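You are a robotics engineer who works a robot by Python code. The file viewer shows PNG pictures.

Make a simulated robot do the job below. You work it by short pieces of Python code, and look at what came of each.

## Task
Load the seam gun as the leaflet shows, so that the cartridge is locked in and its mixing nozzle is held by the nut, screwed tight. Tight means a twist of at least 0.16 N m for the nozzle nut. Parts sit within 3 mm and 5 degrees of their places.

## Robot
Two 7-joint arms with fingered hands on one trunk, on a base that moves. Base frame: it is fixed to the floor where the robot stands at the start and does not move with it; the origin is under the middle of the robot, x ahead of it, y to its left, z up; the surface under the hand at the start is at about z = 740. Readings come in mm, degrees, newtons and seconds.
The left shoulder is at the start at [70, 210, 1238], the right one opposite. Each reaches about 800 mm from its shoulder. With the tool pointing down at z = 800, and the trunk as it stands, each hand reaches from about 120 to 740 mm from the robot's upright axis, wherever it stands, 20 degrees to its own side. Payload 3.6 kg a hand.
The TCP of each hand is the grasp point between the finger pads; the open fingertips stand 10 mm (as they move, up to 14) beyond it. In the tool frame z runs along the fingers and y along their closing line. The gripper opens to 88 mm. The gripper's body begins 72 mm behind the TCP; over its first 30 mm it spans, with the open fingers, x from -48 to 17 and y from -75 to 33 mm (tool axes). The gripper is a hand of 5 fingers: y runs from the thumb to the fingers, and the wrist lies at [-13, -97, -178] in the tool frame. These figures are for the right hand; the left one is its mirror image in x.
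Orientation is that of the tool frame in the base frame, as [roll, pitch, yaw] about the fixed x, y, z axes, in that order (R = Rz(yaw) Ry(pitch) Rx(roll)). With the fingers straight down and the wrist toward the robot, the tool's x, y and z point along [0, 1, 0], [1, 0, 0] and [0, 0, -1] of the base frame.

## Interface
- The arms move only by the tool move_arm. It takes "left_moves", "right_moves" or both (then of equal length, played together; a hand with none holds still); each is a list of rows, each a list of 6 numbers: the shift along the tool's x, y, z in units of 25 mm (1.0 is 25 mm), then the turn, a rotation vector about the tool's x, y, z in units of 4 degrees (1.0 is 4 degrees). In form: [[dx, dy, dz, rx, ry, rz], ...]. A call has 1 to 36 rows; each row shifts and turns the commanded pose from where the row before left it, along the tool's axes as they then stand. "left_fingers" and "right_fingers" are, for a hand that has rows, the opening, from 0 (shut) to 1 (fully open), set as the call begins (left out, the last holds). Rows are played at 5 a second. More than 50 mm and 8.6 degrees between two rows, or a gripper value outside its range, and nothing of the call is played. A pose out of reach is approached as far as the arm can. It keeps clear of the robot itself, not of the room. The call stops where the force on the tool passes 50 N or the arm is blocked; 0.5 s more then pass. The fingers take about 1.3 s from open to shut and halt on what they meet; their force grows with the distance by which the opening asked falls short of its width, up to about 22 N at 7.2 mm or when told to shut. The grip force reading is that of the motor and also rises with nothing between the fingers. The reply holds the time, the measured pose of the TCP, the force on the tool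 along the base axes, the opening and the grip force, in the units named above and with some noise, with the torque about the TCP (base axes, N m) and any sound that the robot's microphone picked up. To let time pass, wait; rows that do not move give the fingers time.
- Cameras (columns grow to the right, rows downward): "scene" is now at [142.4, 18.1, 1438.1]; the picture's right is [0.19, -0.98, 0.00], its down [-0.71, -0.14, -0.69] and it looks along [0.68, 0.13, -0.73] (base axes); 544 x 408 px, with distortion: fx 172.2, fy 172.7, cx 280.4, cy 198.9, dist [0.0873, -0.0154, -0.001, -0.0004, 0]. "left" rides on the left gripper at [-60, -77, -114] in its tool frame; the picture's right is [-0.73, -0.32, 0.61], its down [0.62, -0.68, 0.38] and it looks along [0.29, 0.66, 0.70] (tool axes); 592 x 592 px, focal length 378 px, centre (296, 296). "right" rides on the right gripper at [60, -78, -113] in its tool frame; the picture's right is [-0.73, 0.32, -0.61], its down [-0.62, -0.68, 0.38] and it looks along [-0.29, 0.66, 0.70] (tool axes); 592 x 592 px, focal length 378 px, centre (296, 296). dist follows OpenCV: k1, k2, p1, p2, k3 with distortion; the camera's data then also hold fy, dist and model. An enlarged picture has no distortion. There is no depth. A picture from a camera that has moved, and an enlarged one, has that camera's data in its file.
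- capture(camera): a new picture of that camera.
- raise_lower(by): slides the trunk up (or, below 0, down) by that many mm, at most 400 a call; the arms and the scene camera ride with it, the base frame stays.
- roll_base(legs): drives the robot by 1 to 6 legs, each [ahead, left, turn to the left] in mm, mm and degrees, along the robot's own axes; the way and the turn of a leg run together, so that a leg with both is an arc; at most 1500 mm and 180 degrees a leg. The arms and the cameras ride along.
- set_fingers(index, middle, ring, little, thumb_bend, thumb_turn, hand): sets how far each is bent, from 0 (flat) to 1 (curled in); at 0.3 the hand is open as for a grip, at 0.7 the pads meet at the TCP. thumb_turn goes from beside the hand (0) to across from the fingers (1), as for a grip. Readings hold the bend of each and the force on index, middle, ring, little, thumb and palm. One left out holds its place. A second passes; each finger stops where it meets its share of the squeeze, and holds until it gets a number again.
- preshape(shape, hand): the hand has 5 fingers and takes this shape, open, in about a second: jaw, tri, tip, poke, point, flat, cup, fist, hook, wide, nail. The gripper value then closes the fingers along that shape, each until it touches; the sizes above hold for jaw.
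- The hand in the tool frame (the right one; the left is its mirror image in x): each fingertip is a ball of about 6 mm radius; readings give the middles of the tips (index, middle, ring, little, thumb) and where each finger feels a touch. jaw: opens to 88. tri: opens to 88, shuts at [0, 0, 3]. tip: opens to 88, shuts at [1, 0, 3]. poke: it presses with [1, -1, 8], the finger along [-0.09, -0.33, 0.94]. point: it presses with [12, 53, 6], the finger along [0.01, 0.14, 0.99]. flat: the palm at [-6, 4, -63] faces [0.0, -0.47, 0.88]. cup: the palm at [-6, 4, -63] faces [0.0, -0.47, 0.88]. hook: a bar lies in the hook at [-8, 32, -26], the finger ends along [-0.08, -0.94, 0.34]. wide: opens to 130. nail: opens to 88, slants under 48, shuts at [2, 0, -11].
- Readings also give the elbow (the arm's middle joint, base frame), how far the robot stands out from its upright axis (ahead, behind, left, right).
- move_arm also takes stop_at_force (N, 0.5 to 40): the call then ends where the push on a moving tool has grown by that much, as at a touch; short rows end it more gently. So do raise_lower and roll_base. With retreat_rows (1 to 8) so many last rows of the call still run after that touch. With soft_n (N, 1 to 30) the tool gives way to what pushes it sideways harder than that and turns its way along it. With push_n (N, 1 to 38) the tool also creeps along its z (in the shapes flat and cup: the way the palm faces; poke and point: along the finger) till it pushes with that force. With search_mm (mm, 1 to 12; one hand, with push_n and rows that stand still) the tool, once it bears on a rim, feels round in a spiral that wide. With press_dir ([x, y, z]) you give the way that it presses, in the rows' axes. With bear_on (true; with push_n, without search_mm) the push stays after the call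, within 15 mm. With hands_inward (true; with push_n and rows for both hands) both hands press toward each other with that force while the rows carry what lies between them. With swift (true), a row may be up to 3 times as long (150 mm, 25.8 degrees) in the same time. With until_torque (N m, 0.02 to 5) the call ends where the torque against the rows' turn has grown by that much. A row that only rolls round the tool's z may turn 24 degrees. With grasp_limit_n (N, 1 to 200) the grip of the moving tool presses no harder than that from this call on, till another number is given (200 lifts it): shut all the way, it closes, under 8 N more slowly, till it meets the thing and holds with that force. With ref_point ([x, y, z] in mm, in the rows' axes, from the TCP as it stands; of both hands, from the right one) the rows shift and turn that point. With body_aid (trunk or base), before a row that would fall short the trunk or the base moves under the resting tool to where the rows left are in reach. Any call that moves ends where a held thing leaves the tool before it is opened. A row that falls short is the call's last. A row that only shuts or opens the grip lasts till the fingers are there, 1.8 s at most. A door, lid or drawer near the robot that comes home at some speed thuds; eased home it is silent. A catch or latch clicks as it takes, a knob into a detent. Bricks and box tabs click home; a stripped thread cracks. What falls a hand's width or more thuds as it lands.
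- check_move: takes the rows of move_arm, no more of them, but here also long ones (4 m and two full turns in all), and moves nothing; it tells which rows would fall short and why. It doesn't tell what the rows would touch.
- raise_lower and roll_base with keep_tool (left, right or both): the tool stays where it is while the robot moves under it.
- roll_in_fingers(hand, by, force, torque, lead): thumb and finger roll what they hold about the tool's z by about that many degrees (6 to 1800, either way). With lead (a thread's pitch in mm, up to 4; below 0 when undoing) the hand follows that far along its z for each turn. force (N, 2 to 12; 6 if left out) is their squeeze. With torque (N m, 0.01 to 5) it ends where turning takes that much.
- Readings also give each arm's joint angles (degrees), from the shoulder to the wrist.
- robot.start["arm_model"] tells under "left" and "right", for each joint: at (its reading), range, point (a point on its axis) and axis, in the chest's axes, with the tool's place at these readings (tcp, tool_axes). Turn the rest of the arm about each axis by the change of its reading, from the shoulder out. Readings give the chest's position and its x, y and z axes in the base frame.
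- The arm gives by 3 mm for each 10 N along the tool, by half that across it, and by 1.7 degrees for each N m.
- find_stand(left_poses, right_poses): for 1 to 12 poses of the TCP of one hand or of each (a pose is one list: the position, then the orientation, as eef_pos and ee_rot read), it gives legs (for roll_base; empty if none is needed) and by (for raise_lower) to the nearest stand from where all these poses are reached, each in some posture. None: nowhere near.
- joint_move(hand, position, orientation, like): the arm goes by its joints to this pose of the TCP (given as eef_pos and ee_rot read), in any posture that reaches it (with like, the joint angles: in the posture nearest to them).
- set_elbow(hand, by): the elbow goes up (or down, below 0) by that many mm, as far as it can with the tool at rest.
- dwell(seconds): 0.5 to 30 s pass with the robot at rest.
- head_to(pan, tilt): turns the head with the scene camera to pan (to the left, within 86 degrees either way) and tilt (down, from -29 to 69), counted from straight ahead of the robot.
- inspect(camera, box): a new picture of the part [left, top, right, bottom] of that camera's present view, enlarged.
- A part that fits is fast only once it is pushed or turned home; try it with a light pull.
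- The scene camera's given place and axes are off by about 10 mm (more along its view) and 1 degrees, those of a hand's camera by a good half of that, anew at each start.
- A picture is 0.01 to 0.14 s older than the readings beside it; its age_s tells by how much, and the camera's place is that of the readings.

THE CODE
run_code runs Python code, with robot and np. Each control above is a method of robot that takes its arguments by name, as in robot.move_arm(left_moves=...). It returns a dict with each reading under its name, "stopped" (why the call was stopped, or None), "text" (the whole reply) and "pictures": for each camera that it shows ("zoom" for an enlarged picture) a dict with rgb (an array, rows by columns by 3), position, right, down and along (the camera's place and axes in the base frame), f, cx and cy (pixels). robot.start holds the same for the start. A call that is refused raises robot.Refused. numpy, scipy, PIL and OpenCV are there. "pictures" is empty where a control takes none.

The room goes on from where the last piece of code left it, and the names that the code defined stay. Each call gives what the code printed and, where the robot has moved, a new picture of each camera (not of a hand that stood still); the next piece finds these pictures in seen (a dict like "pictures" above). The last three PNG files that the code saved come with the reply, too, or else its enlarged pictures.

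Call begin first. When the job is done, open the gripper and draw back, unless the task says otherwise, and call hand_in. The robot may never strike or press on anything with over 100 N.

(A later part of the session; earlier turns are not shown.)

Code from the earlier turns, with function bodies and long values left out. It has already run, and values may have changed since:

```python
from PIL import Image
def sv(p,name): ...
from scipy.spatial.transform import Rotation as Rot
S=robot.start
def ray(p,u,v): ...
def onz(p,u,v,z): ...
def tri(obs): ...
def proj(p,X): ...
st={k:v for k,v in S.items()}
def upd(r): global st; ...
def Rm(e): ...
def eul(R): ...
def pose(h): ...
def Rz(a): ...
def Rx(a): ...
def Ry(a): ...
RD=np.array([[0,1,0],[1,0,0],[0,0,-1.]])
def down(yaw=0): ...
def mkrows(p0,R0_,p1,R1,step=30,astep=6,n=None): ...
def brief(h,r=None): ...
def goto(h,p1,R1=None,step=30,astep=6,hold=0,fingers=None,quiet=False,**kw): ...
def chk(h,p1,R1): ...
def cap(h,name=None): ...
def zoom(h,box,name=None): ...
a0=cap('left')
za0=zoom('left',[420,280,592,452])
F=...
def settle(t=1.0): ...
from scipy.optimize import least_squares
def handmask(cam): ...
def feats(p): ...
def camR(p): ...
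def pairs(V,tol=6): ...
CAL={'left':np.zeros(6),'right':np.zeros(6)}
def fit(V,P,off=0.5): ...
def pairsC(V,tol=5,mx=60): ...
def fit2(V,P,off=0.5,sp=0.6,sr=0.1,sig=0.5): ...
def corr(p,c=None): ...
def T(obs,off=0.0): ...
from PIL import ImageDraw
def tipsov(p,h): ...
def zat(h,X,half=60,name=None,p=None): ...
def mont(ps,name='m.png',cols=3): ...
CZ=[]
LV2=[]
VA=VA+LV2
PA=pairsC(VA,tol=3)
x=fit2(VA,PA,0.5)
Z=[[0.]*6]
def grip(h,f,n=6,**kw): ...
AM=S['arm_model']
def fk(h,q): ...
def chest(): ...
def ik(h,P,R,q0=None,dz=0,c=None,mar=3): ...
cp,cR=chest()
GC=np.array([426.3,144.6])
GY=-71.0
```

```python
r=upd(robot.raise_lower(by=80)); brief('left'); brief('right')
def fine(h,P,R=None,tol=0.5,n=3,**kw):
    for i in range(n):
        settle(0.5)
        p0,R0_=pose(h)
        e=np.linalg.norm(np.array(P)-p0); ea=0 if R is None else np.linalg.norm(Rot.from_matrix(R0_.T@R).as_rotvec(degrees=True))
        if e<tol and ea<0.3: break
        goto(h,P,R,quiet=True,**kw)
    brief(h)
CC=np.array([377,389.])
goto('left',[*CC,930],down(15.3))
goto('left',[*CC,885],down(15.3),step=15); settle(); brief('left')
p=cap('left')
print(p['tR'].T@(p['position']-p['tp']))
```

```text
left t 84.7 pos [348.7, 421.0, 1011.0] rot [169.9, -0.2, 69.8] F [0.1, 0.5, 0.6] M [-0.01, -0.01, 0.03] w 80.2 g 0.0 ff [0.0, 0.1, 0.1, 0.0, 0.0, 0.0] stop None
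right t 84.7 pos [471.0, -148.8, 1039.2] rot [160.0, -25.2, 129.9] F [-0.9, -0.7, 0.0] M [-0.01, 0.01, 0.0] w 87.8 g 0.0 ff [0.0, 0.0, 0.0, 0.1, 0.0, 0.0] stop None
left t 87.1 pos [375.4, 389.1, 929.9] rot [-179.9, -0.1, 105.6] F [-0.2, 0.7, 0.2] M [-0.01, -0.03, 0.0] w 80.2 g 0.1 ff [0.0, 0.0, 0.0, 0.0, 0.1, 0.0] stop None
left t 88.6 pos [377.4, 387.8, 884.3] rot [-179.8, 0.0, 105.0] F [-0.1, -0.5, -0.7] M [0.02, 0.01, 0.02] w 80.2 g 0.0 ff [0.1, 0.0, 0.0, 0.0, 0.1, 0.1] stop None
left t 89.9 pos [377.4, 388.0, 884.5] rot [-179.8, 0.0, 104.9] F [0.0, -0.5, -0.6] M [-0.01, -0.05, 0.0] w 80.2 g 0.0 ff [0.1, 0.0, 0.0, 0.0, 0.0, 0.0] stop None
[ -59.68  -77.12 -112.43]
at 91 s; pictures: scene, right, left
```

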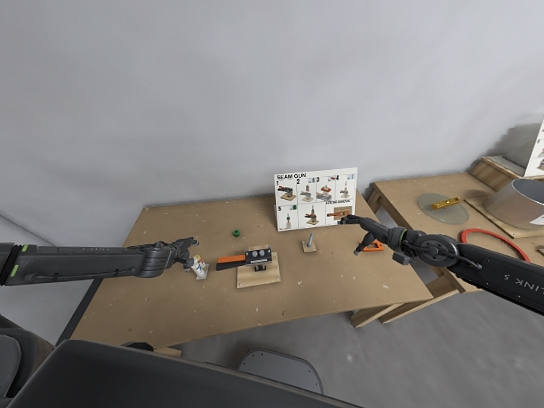

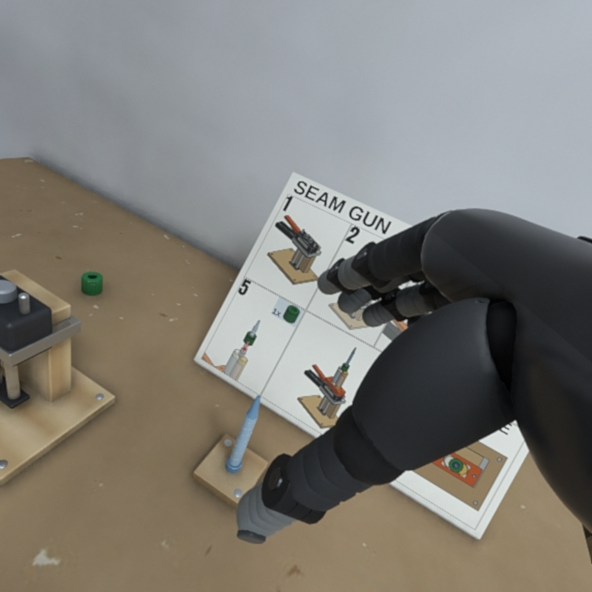

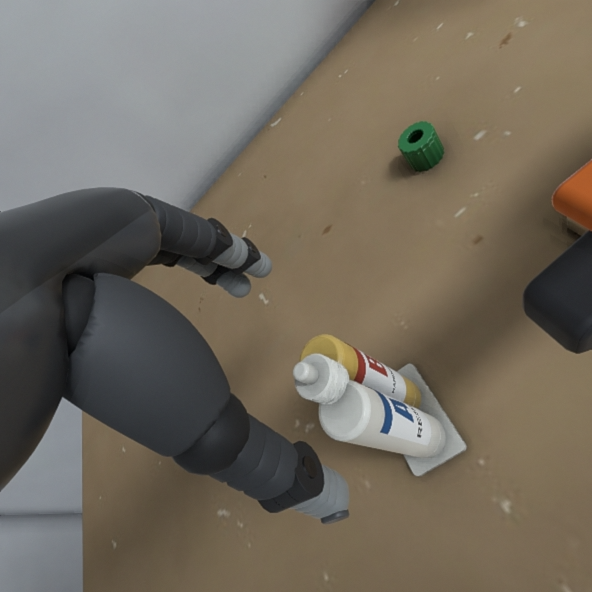

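```python
def circ(c,r,R=np.eye(3),n=48):
    a=np.linspace(0,2*np.pi,n+1); return np.array(c,float)+(np.c_[r*np.cos(a),r*np.sin(a),0*a])@R.T
def rect(c,a,b,R): return np.array(c,float)+np.array([[a,b,0],[a,-b,0],[-a,-b,0],[-a,b,0],[a,b,0]])@R.T
def ov(p,curves,s=2,col=(255,0,255)):
    im=Image.fromarray(p['rgb']);im=im.resize((im.width*s,im.height*s),Image.LANCZOS);dr=ImageDraw.Draw(im);q=corr(p)
    for c in curves:
        dr.line([tuple(proj(q,X)*s) for X in c],fill=col)
    return np.array(im)
def cart_model(P,R):
    f=lambda v:np.array(P,float)+R@np.array(v,float)
    return [rect(f([0,0,3]),31.5,18,R),circ(f([13.6,0,101]),13.3,R),circ(f([-13.6,0,101]),13.3,R),circ(f([0,0,117]),9.3,R),circ(f([0,0,127]),2.5,R),circ(f([13.6,0,3]),13.3,R),circ(f([-13.6,0,3]),13.3,R)]
z=zoom('left',[280,300,480,500])
mont([ov(z,cart_model([377,389,739.7],Rz(15.3)))])
```

```text
at 93 s; pictures: m.png
```

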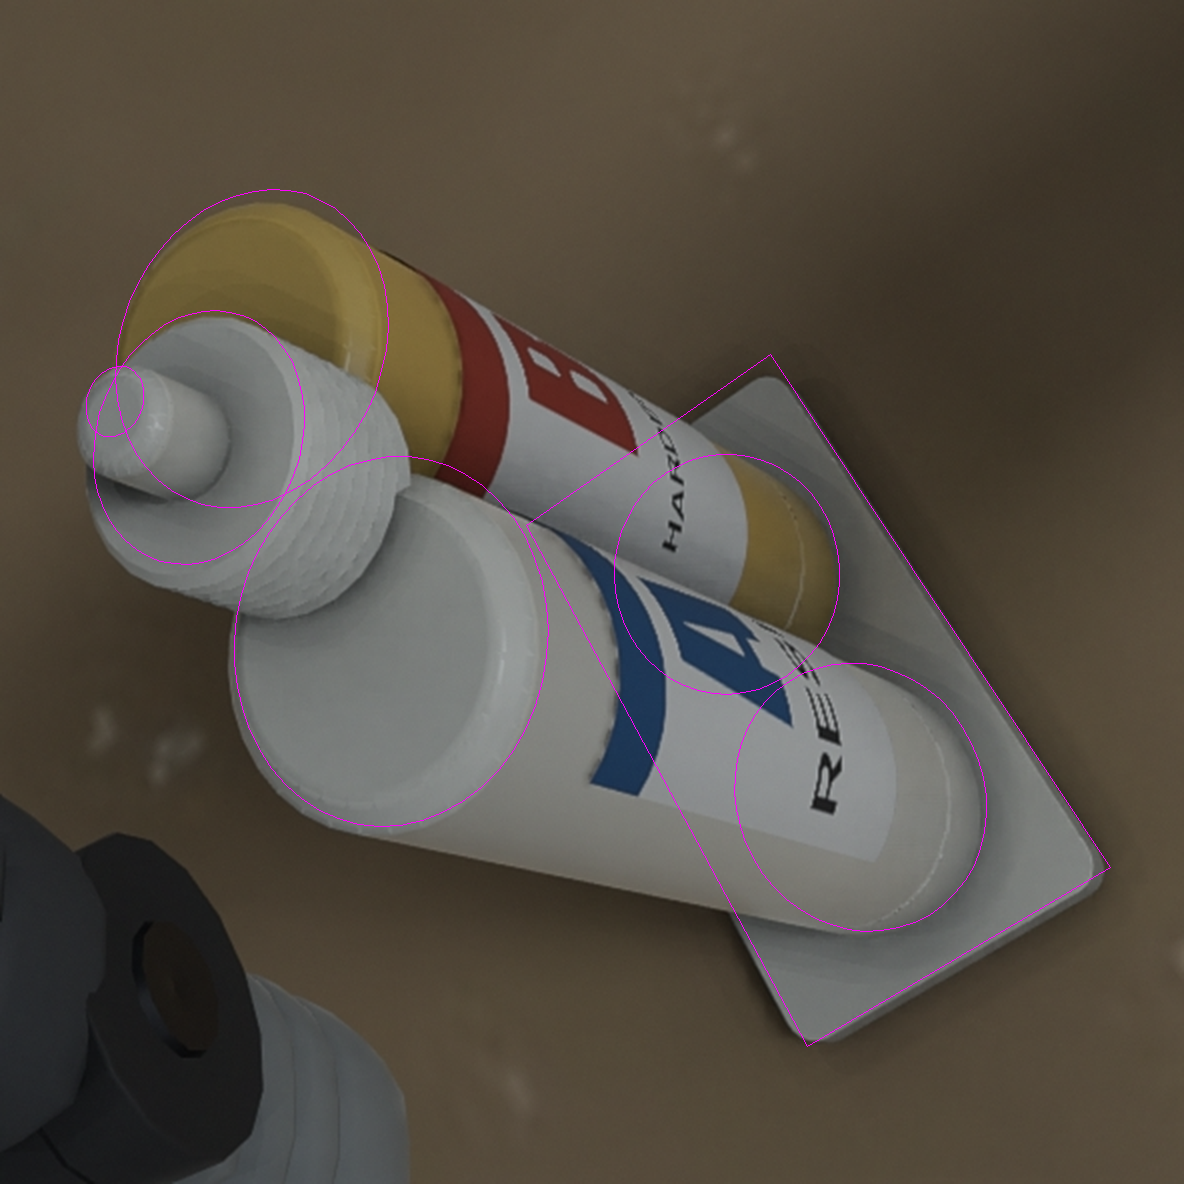

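```python
CC=np.array([376.0,388.8])
goto('left',[*CC,828],down(15.3),step=10,stop_at_force=4)
fine('left',[*CC,828],down(15.3),tol=0.8,n=2)
r=grip('left',0.72,3); brief('left')
r=grip('left',0.0,8,grasp_limit_n=6); brief('left'); print(r['left_fingertips'])
```

```text
left t 97.3 pos [375.5, 388.6, 827.4] rot [179.7, 0.2, 105.4] F [-1.4, -0.1, 0.4] M [-0.01, 0.0, -0.05] w 80.2 g 0.0 ff [0.0, 0.1, 0.0, 0.0, 0.0, 0.0] stop None
left t 100.7 pos [377.0, 389.8, 828.8] rot [179.9, 0.0, 105.4] F [-0.4, 0.4, -1.0] M [0.01, -0.03, -0.01] w 80.2 g 0.1 ff [0.0, 0.0, 0.0, 0.0, 0.0, 0.0] stop None
left t 102.7 pos [377.0, 389.8, 829.3] rot [179.9, 0.0, 105.4] F [-0.1, -0.3, 0.0] M [-0.01, -0.02, 0.02] w 64.9 g 0.0 ff [0.0, 0.0, 0.0, 0.1, 0.0, 0.0] stop None
left t 105.0 pos [376.9, 389.8, 829.1] rot [179.9, 0.0, 105.4] F [0.0, 0.3, -0.8] M [-0.02, -0.01, 0.03] w 46.2 g 6.4 ff [2.9, 2.7, 0.0, 0.0, 5.6, 0.0] stop None
[[-7.0, 25.8, 2.3], [7.8, 26.8, 2.6], [21.6, -5.0, -54.5], [30.4, -5.9, -57.9], [0.0, -32.6, 3.2]]
at 105 s; pictures: scene, left
```

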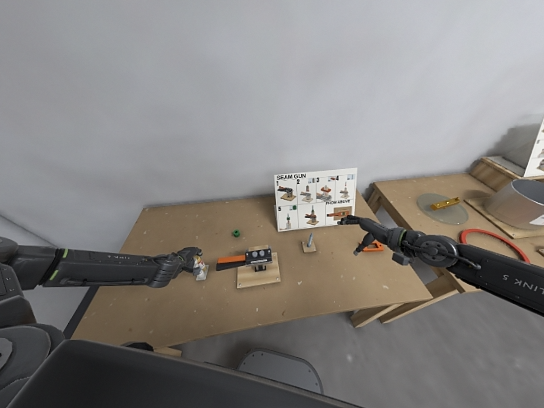

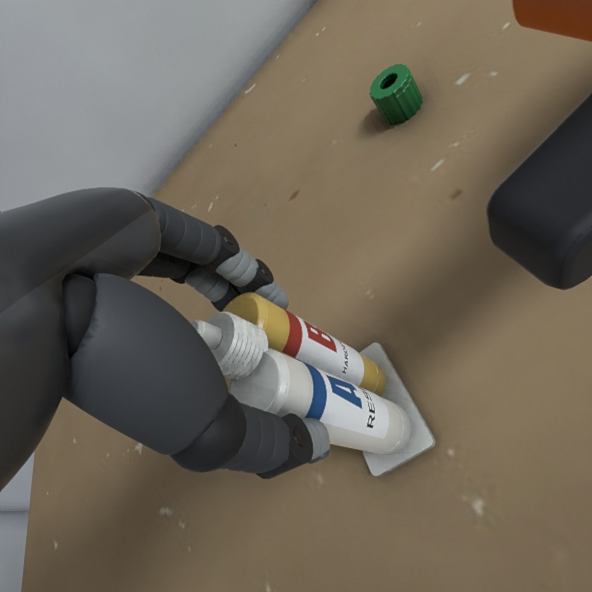

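```python
z1=zoom('left',[190,260,450,520])
r=grip('left',0.0,5,grasp_limit_n=16); brief('left'); print(r['left_fingertips'])
z2=zoom('left',[190,260,450,520])
mont([ov(z,cart_model([376.3,389,739.7],Rz(15.3))) for z in (z1,z2)])
```

```text
left t 106.1 pos [376.9, 389.9, 829.3] rot [179.9, 0.0, 105.4] F [-0.7, 0.6, 0.2] M [0.03, -0.01, 0.03] w 42.5 g 15.8 ff [6.9, 7.4, 0.0, 0.1, 15.2, 0.0] stop None
[[-8.2, 24.8, 3.7], [7.3, 26.0, 3.0], [20.9, -4.0, -54.8], [31.6, -4.8, -59.3], [0.7, -32.2, 3.4]]
at 106 s; pictures: scene, left
```

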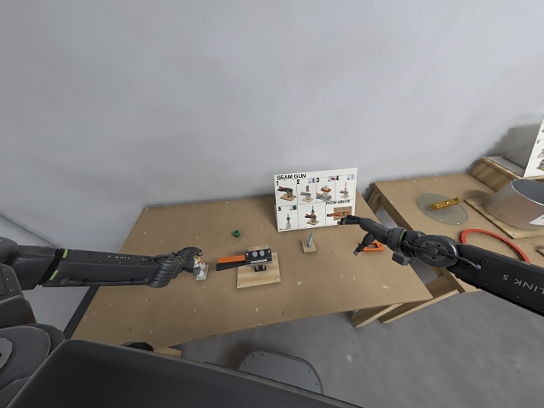

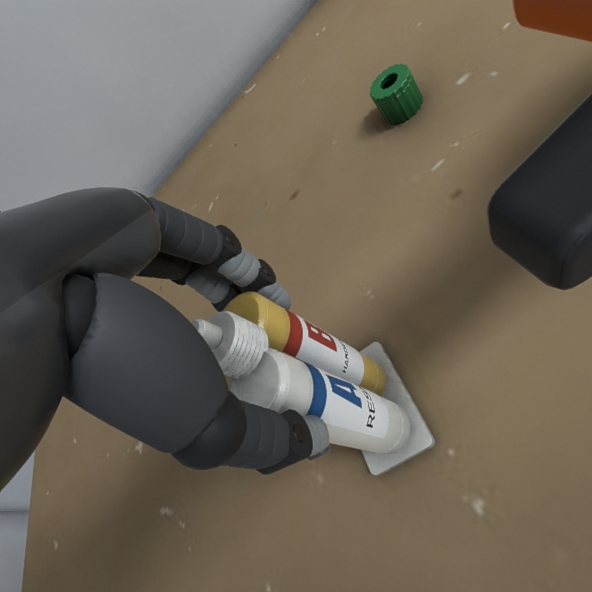

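View /workdir/runs/start0/m.png

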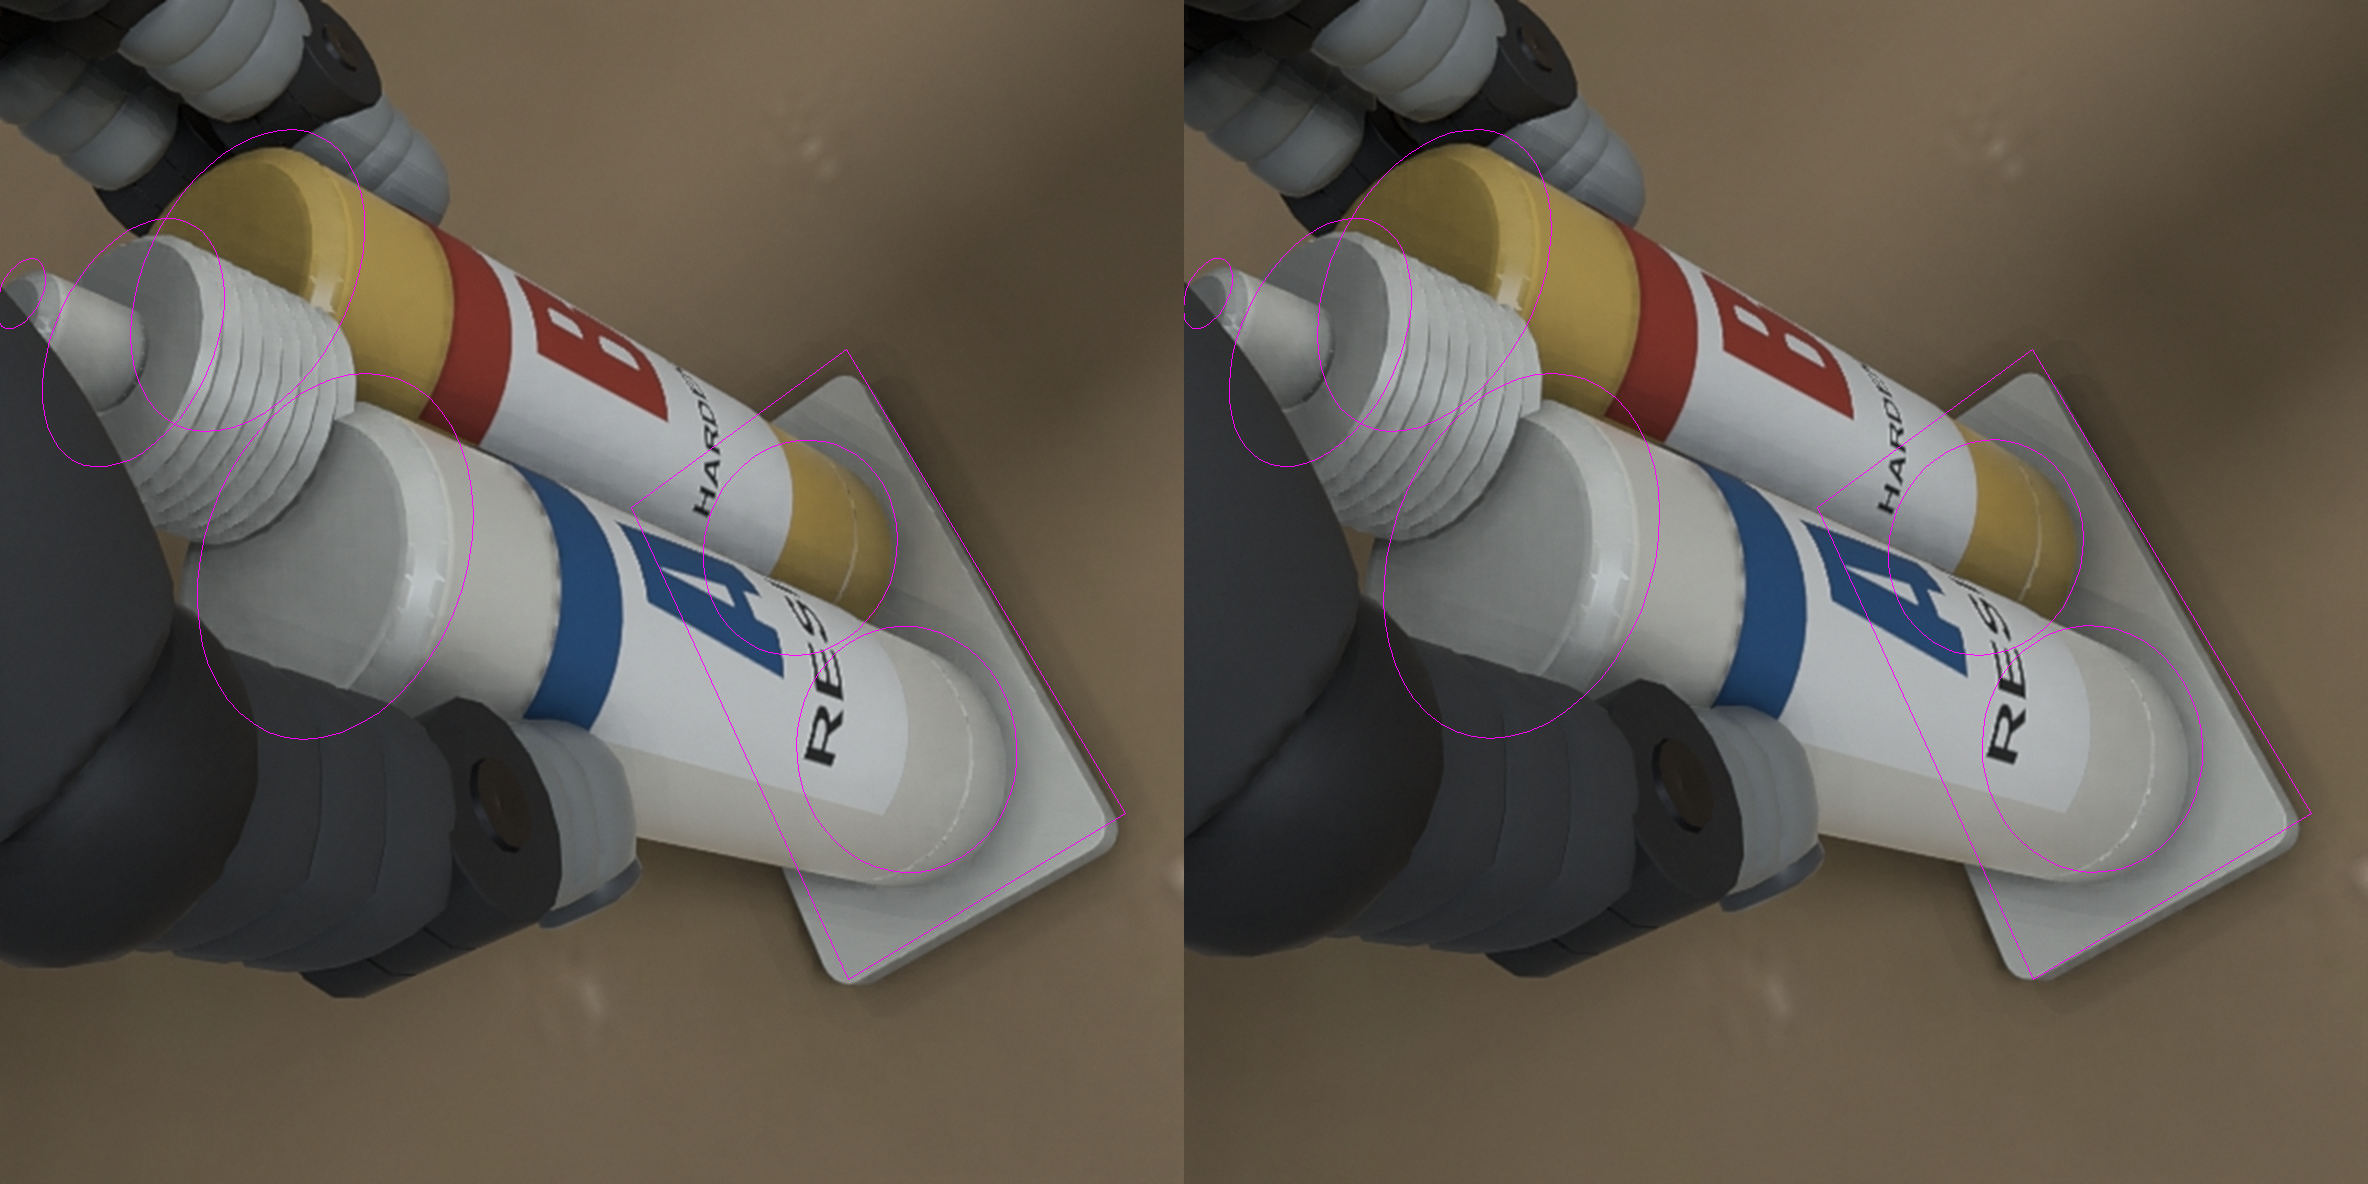

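```python
p0,R0_=pose('left')
goto('left',p0+[0,0,30],R0_,step=8)
goto('left',p0+[0,10,215],R0_,step=25)
z1=zoom('left',[190,260,450,520])
goto('left',[*GC,1040],down(GY),step=25,astep=5); settle(); brief('left')
z2=zoom('left',[190,260,450,520])
mont([z1,z2])
```

```text
left t 107.5 pos [378.1, 388.6, 858.4] rot [179.9, 0.0, 105.4] F [0.1, 0.2, -1.0] M [0.03, -0.02, 0.0] w 42.5 g 16.4 ff [7.6, 7.8, 0.0, 0.1, 15.4, 0.1] stop None
left t 109.8 pos [375.3, 399.7, 1044.1] rot [179.9, 0.0, 105.4] F [0.9, -0.3, -1.3] M [-0.01, -0.03, -0.01] w 41.9 g 15.7 ff [9.1, 9.5, 0.0, 0.0, 16.1, 0.1] stop None
left t 113.9 pos [427.2, 144.4, 1042.2] rot [-179.8, -0.2, 19.0] F [0.5, -0.2, -1.3] M [-0.01, 0.0, -0.01] w 41.6 g 16.0 ff [9.1, 9.4, 0.1, 0.0, 16.1, 0.0] stop None
left t 114.9 pos [427.3, 144.6, 1042.0] rot [-179.9, -0.2, 19.0] F [-0.8, -0.5, -0.5] M [0.01, 0.0, -0.01] w 41.6 g 16.0 ff [9.1, 9.6, 0.0, 0.1, 16.1, 0.0] stop None
at 115 s; pictures: scene, left, m.png
```

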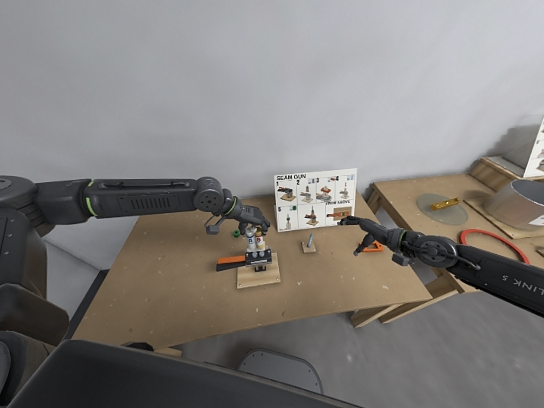

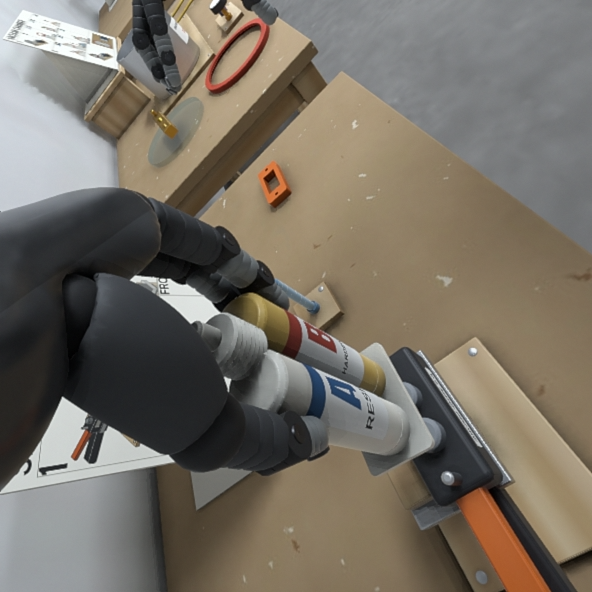

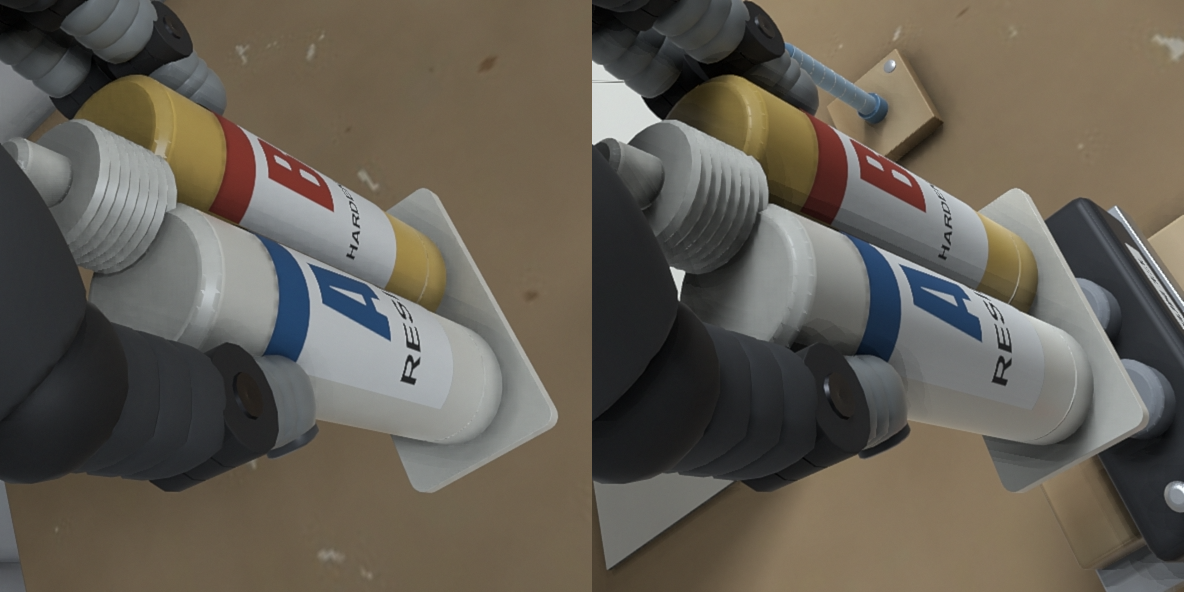

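```python
def camtool(h):
    ps=[p for p in VA if p['cam']==h and 'tp' in p]
    Rc=Rot.from_matrix([p['tR'].T@camR(p) for p in ps]).mean().as_matrix()
    t=np.array([-60 if h=='left' else 60,-77,-113.])
    c=CAL[h]
    return t+Rc@c[:3],Rc@Rot.from_rotvec(c[3:],degrees=True).as_matrix()
CT={h:camtool(h) for h in('left','right')}
def lookpose(h,C,X,px=None,roll=0):
    if px is None: px=(170,250) if h=='right' else (420,250)
    t,Rc=CT[h]
    dt=Rc@np.array([(px[0]-296)/377.7,(px[1]-296)/377.7,1]);dt/=np.linalg.norm(dt)
    dw=np.array(X,float)-C;dw/=np.linalg.norm(dw)
    R,_=Rot.align_vectors([dw,[0,0,-1]],[dt,[0,0,1]],weights=[1e4,1])
    R=Rot.from_rotvec(dw*np.radians(roll)).as_matrix()@R.as_matrix()
    return np.array(C,float)-R@t,R
X=np.array([*GC,905])
for C in ([317,-23,950],[340,-50,950],[400,-70,940]):
  for roll in(-30,0,30,60):
    P,R=lookpose('right',np.array(C,float),X,roll=roll)
    q,e=ik('right',P,R)
    print(C,roll,P,eul(R),q,round(e,1),'idx',P+R@[5,50,3],'th',P+R@[0,-50,3])
```

```text
[317, -23, 950] -30 [442.59  54.3  948.82] [140.39  27.55 151.81] [  61.51   31.15 -115.42  104.73  -59.13  -35.75   94.54] 0.0 idx [445.73  98.49 972.72] th [439.23  14.56 918.51]
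[317, -23, 950] 0 [443.07  44.75 914.43] [139.63  -1.69 144.9 ] [  52.5    33.04 -107.34   96.68  -71.87  -28.31  131.68] 0.0 idx [462.73  79.88 944.66] th [421.44  15.76 879.78]
[317, -23, 950] 30 [428.38  45.6  881.91] [142.68 -30.8  137.29] [ 37.96  32.62 -92.79  89.15 -89.97 -19.74 169.  ] 1.1 idx [463.94  69.36 908.46] th [390.35  29.07 853.82]
[317, -23, 950] 60 [402.47  56.6  859.96] [154.91 -58.85 121.66] [  5.77  20.88 -48.8   83.17 -54.34  12.61 131.73] 0.0 idx [449.04  69.77 873.81] th [354.27  50.93 847.59]
[340, -50, 950] -30 [451.62  46.38 950.54] [139.56  27.61 160.62] [  57.14   35.31 -106.2    99.95  -86.13  -19.81  115.84] 0.0 idx [447.54  90.22 974.94] th [454.82   6.98 919.78]
[340, -50, 950] 0 [453.8   37.44 916.05] [138.89  -1.72 154.12] [  57.84   32.75 -111.07   90.52 -100.74  -24.28  162.83] 0.0 idx [467.44  74.89 946.8 ] th [437.27   5.77 880.94]
[340, -50, 950] 30 [439.34  36.31 883.44] [141.83 -30.92 146.92] [ 42.48  33.87 -94.16  90.17 -90.01 -13.28 169.  ] 22.3 idx [470.51  65.13 910.49] th [404.58  14.25 854.9 ]
[340, -50, 950] 60 [412.12  43.29 861.43] [153.6  -59.16 131.97] [ 14.66  24.2  -54.98  77.04 -43.38  22.6  126.48] 0.0 idx [455.92  63.57 875.74] th [365.51  30.14 848.66]
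[400, -70, 940] -30 [478.7   54.53 946.92] [136.47  27.8  176.11] [  73.25   23.41 -127.4    80.49 -125.05  -38.59  167.97] 0.0 idx [461.88  94.08 973.12] th [493.41  19.26 914.53]
[400, -70, 940] 0 [483.59  48.25 912.12] [136.15  -1.81 171.13] [  78.08   15.35 -144.     82.39  -90.31  -46.26  169.  ] 37.6 idx [485.55  86.55 944.73] th [477.21  14.86 875.34]
[400, -70, 940] 30 [470.28  44.52 879.21] [138.66 -31.32 165.49] [ 33.72  17.87 -62.68  55.11 -36.83  46.73  96.14] 0.0 idx [491.53  79.84 908.1 ] th [443.62  14.69 849.07]
[400, -70, 940] 60 [442.33  44.32 857.01] [148.57 -60.18 153.25] [ 32.09  16.19 -65.79  49.07 -31.62  48.89 118.27] 0.0 idx [478.23  75.75 873.04] th [401.65  18.8  842.77]
at 115 s; pictures: none, as the robot has not moved
```

```python
P,R=lookpose('right',np.array([310,-100,955.]),X,roll=-20)
print(P,eul(R),ik('right',P,R)); t=chk('right',P,R);print(t)
if 'every' in t:
    goto('right',P,R); settle()
    pr=cap('right'); zr=zat('right',[*GC,950],120,p=pr); zr2=zat('right',[*GC,900],70,p=pr)
    mont([zr,zr2])
```

```text
[426.76 -10.2  947.8 ] [137.39  17.9  156.31] (array([  54.87,   45.53, -107.1 ,  105.34,  -98.9 ,  -23.18,  134.8 ]), 0.0006976809756330884)
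every row is in reach
right fingertips at the last pose, as now bent (base frame): [[427.0, 30.0, 976.0], [440.0, 26.0, 980.0], [451.0, 19.0, 986.0], [454.0, 4.0, 1000.0], [421.0, -48.0, 914.0]]
right t 117.2 pos [425.8, -9.2, 947.7] rot [137.5, 17.9, 156.3] F [-0.3, -0.1, 0.3] M [-0.01, 0.01, 0.01] w 87.8 g 0.0 ff [0.0, 0.1, 0.0, 0.0, 0.0, 0.0] stop None
at 118 s; pictures: scene, right, m.png
```

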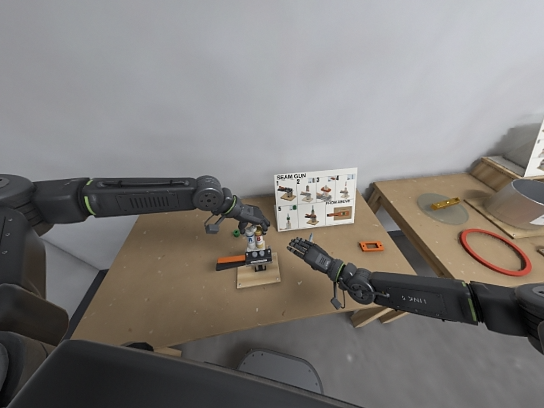

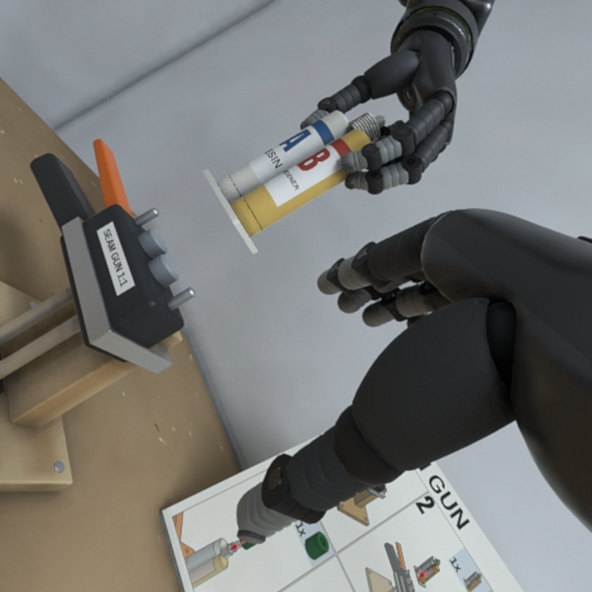

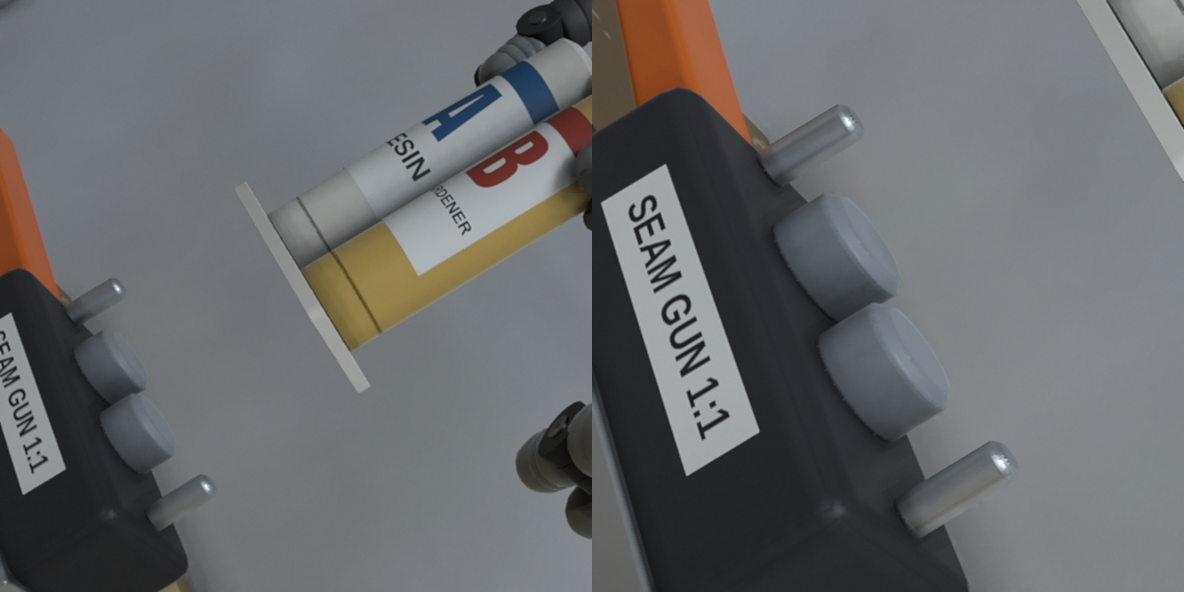

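```python
GR=Rz(GY);GZ=886.5
def gun_model(GC=GC,GZ=GZ):
    f=lambda v:np.array([*GC,GZ])+GR@np.array(v,float)
    return [circ(f([s*a,0,z]),r) for s in(1,-1) for a,r,z in[(13.6,10.8,0),(13.6,9,12),(40.7,3.3,0),(40.7,2,20)]]
def cart_now(off=(0.3,-2.7,89.5),yaw=0):
    p,R=pose('left'); return p+R@np.array(off), R@RD.T@Rz(yaw)
u=GR[:,0]
goto('left',[*(GC+2.5*u[:2]),999],down(GY),step=10); settle()
pl=cap('left');pr=cap('right')
zl=zat('left',[*GC,905],80,p=pl);zr=zat('right',[*GC,905],80,p=pr)
M=gun_model()+cart_model(*cart_now())
print(cart_now()[0])
Image.fromarray(ov(zl,M)).save('l.png');Image.fromarray(ov(zr,M)).save('r.png')
```

```text
left t 119.7 pos [426.9, 141.8, 997.5] rot [-179.9, -0.1, 19.0] F [0.0, 0.3, -0.9] M [0.0, -0.02, 0.04] w 40.9 g 15.3 ff [8.6, 9.4, 0.1, 0.0, 15.9, 0.1] stop None
[426.55 144.6  908.21]
at 121 s; pictures: scene, left, l.png, r.png
```

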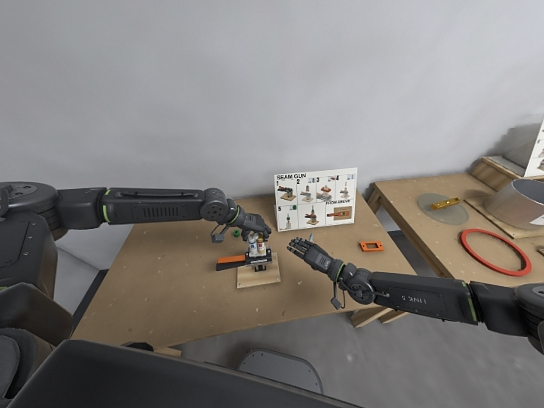

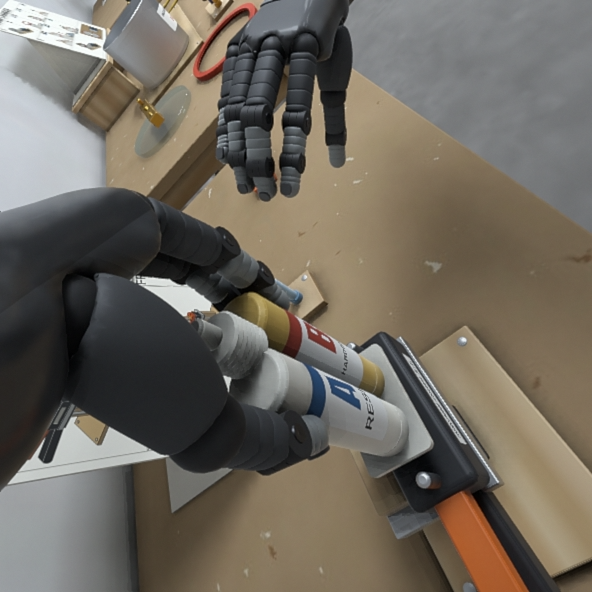

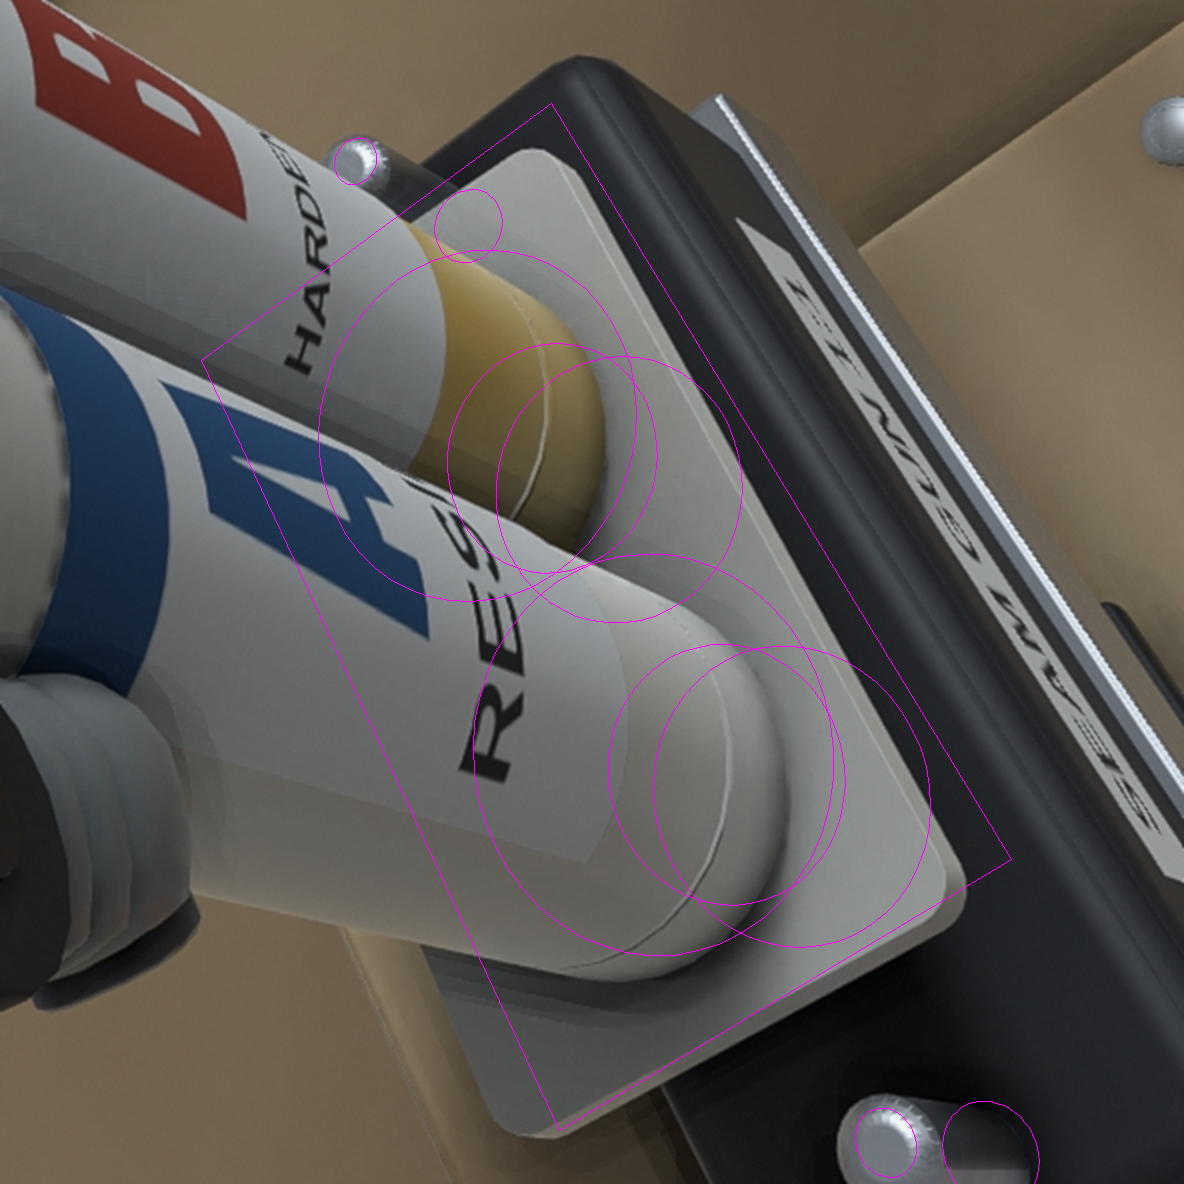

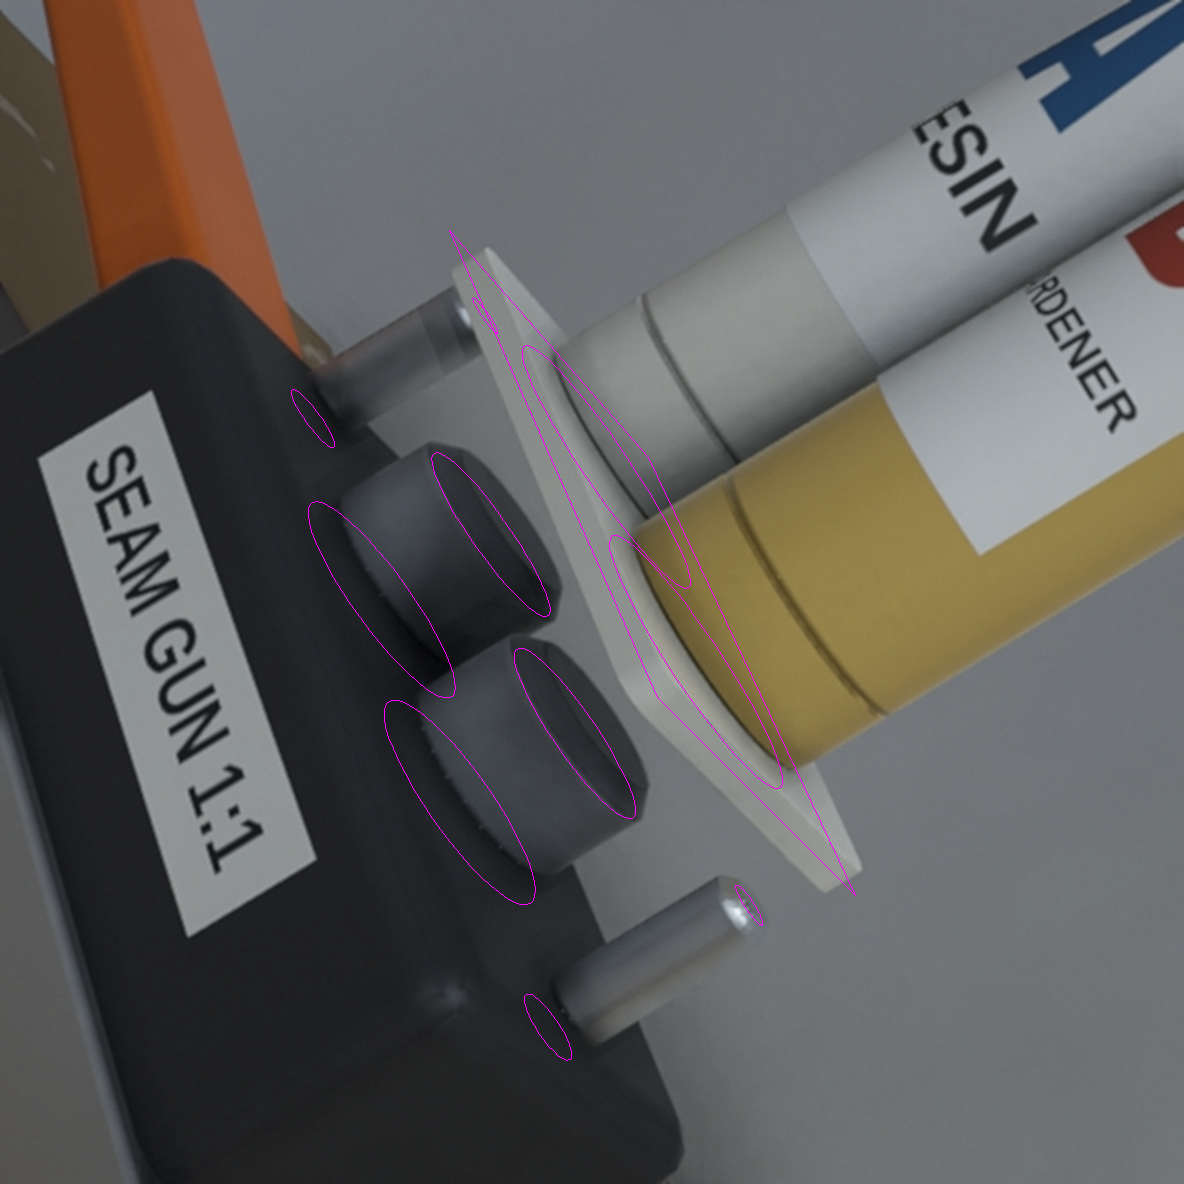

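```python
def rl(o,d,p,a):  # signed distance between ray and line
    n=np.cross(d,a);return (p-o)@n/np.linalg.norm(n)
def rcirc(o,d,c,n,r):
    t=((c-o)@n)/(d@n);X=o+t*d;v=X-c;L=np.linalg.norm(v);tan=np.cross(n,v/L)
    return rl(o,d,c+v/L*r,tan)
def rays(p,pts,s=2): q=corr(p);return [ray(q,u/s,v/s) for u,v in pts]
def cartfit(E,x0):
    def res(x):
        P=x[:3];R=Rot.from_rotvec([x[4],x[5],0],degrees=True).as_matrix()@Rz(x[3]);a,b,t,r,s=x[6:11]
        f=lambda v:P+R@np.array(v,float);out=[]
        for k,rs in E:
            for o,d in rs:
                if k[0] in'fb' and k[1] in 'tb': out.append(rl(o,d,f([0,-b if k[0]=='f' else b,t if k[1]=='t' else 0]),R[:,0]))
                elif k[0] in'AB' and k[1] in 'tb': out.append(rl(o,d,f([-a if k[0]=='A' else a,0,t if k[1]=='t' else 0]),R[:,1]))
                elif k[1]=='c': out.append(rcirc(o,d,f([-s if k[0]=='A' else s,0,t]),R[:,2],r))
                elif k[1]=='s': out.append(abs(rl(o,d,f([-s if k[0]=='A' else s,0,t]),R[:,2]))-r)
        return np.r_[out,(x[6:11]-[31,18,3,13,13.5])*0.2]
    s=least_squares(res,x0,loss='soft_l1',f_scale=0.3);print(s.x,'\n',s.fun);return s.x
E=[('ft',rays(zl,[(578,200),(940,865)])),('At',rays(zl,[(925,918),(560,1122)])),('Bt',rays(zl,[(412,222),(515,152)])),('bt',rays(zl,[(428,950),(490,1105)])),
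('Ac',rays(zl,[(790,800),(771,890),(700,965)])),('Bc',rays(zl,[(607,440),(600,500),(585,550)])),('As',rays(zl,[(195,893),(550,972),(20,297),(580,555)])),('Bs',rays(zl,[(40,0),(400,213)])),
('fb',rays(zr,[(456,285),(620,675)])),('Bb',rays(zr,[(645,715),(815,884)])),('Bt',rays(zr,[(690,708),(850,860)])),('Bs',rays(zr,[(800,766),(1180,542),(640,526),(1000,312)])),('As',rays(zr,[(560,342),(1125,2)])),('Bc',rays(zr,[(680,660),(740,735)]))]
xc=cartfit(E,np.r_[GC,909,GY,0,0,31,18,3,13,13.5])
print('pinR',T([(zl,354/2,163/2),(zr,751/2,907/2)]))
print(onz(corr(zl),885/2,1146/2,906.5),onz(corr(zl),354/2,163/2,906.5))
def silmid(p,pts,c,s=2):
    return [rl(o,d,np.array([*c,0.]),np.array([0,0,1.])) for o,d in rays(p,pts,s)]
print('pisR sil',silmid(zr,[(470,661),(600,848)],GC+13.6*u[:2]),'pisL',silmid(zr,[(390,466),(520,640)],GC-13.6*u[:2]),'pinR',silmid(zr,[(640,925),(680,1000)],GC+40.7*u[:2]))
```

```text
[428.5  146.45 908.97 -72.92   0.63  -0.78  30.83  17.67   3.59  12.98  13.44] 
 [ 0.    0.2  -0.3  -0.01 -0.13 -0.16 -0.01  0.16  0.26 -0.05 -0.11  0.42  0.2  -0.39 -0.07  0.04 -0.04  0.06 -0.11  0.08 -0.13  0.03  0.15 -0.07
 -0.27  0.28 -0.74 -0.01  0.37 -0.14  0.56  0.08 -0.45 -0.13 -0.03 -0.07  0.12 -0.   -0.01]
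pinR (array([439.78, 106.18, 906.48]), [0.03, 0.03])
[413.17 183.25 906.5 ] [439.74 106.21 906.5 ]
pisR sil [np.float64(10.213183079077947), np.float64(-9.752092767287609)] pisL [np.float64(10.087642374666997), np.float64(-9.537586449870098)] pinR [np.float64(3.3799850938375484), np.float64(-3.7978130208918737)]
at 121 s; pictures: none, as the robot has not moved
```

```python
GC=np.array([426.45,144.7]);GZ=889.0
def rel(h,d=(0,0,0),rv=(0,0,0),about=None,step=10,astep=4,n=None,hold=0,fingers=None,quiet=False,**kw):
    p0,R0_=pose(h)
    dR=Rot.from_rotvec(rv,degrees=True).as_matrix()
    c=p0 if about is None else np.array(about,float)
    p1=c+dR@(p0-c)+np.array(d,float)
    rows=mkrows(p0,R0_,p1,dR@R0_,step,astep,n)+Z*hold
    a={h+'_moves':rows}
    if fingers is not None: a[h+'_fingers']=fingers
    r=upd(robot.move_arm(**a,**kw))
    if not quiet: brief(h)
    return r
rel('left',[*(GC-xc[:2]),-6.5],[-0.5,0.6,1.9],about=xc[:3]); settle(); brief('left')
def gun_model():
    f=lambda v:np.array([*GC,GZ])+GR@np.array(v,float)
    return [circ(f([s*a,0,z]),r) for s in(1,-1) for a,r,z in[(13.45,10,0),(13.45,8.5,10),(40.7,3.5,0),(40.7,2,17.5)]]
def cart_model(P,R):
    f=lambda v:np.array(P,float)+R@np.array(v,float)
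    return [rect(f([0,0,3.6]),30.9,17.7,R),rect(f([0,0,0]),30.9,17.7,R),circ(f([13.45,0,101]),13,R),circ(f([-13.45,0,101]),13,R),circ(f([0,0,117]),9.3,R),circ(f([0,0,127]),2.5,R),circ(f([13.45,0,3.6]),13,R),circ(f([-13.45,0,3.6]),13,R)]
def two(X,M,half=80):
    global pl,pr,zl,zr
    pl=cap('left');pr=cap('right')
    zl=zat('left',X,half,p=pl);zr=zat('right',X,half,p=pr)
    Image.fromarray(ov(zl,M)).save('l.png');Image.fromarray(ov(zr,M)).save('r.png')
two([*GC,905],gun_model()+cart_model([*GC,902.5],GR))
```

```text
left t 121.3 pos [425.2, 140.7, 992.2] rot [179.6, 0.5, 20.6] F [0.5, 0.3, -0.7] M [0.01, -0.02, -0.01] w 41.1 g 15.9 ff [8.4, 9.7, 0.0, 0.1, 16.2, 0.0] stop None
left t 122.3 pos [425.3, 140.9, 992.1] rot [179.6, 0.5, 20.6] F [0.4, -0.7, -1.6] M [0.02, 0.0, -0.01] w 41.1 g 16.2 ff [8.5, 9.8, 0.0, 0.0, 16.3, 0.0] stop None
at 122 s; pictures: scene, left, l.png, r.png
```

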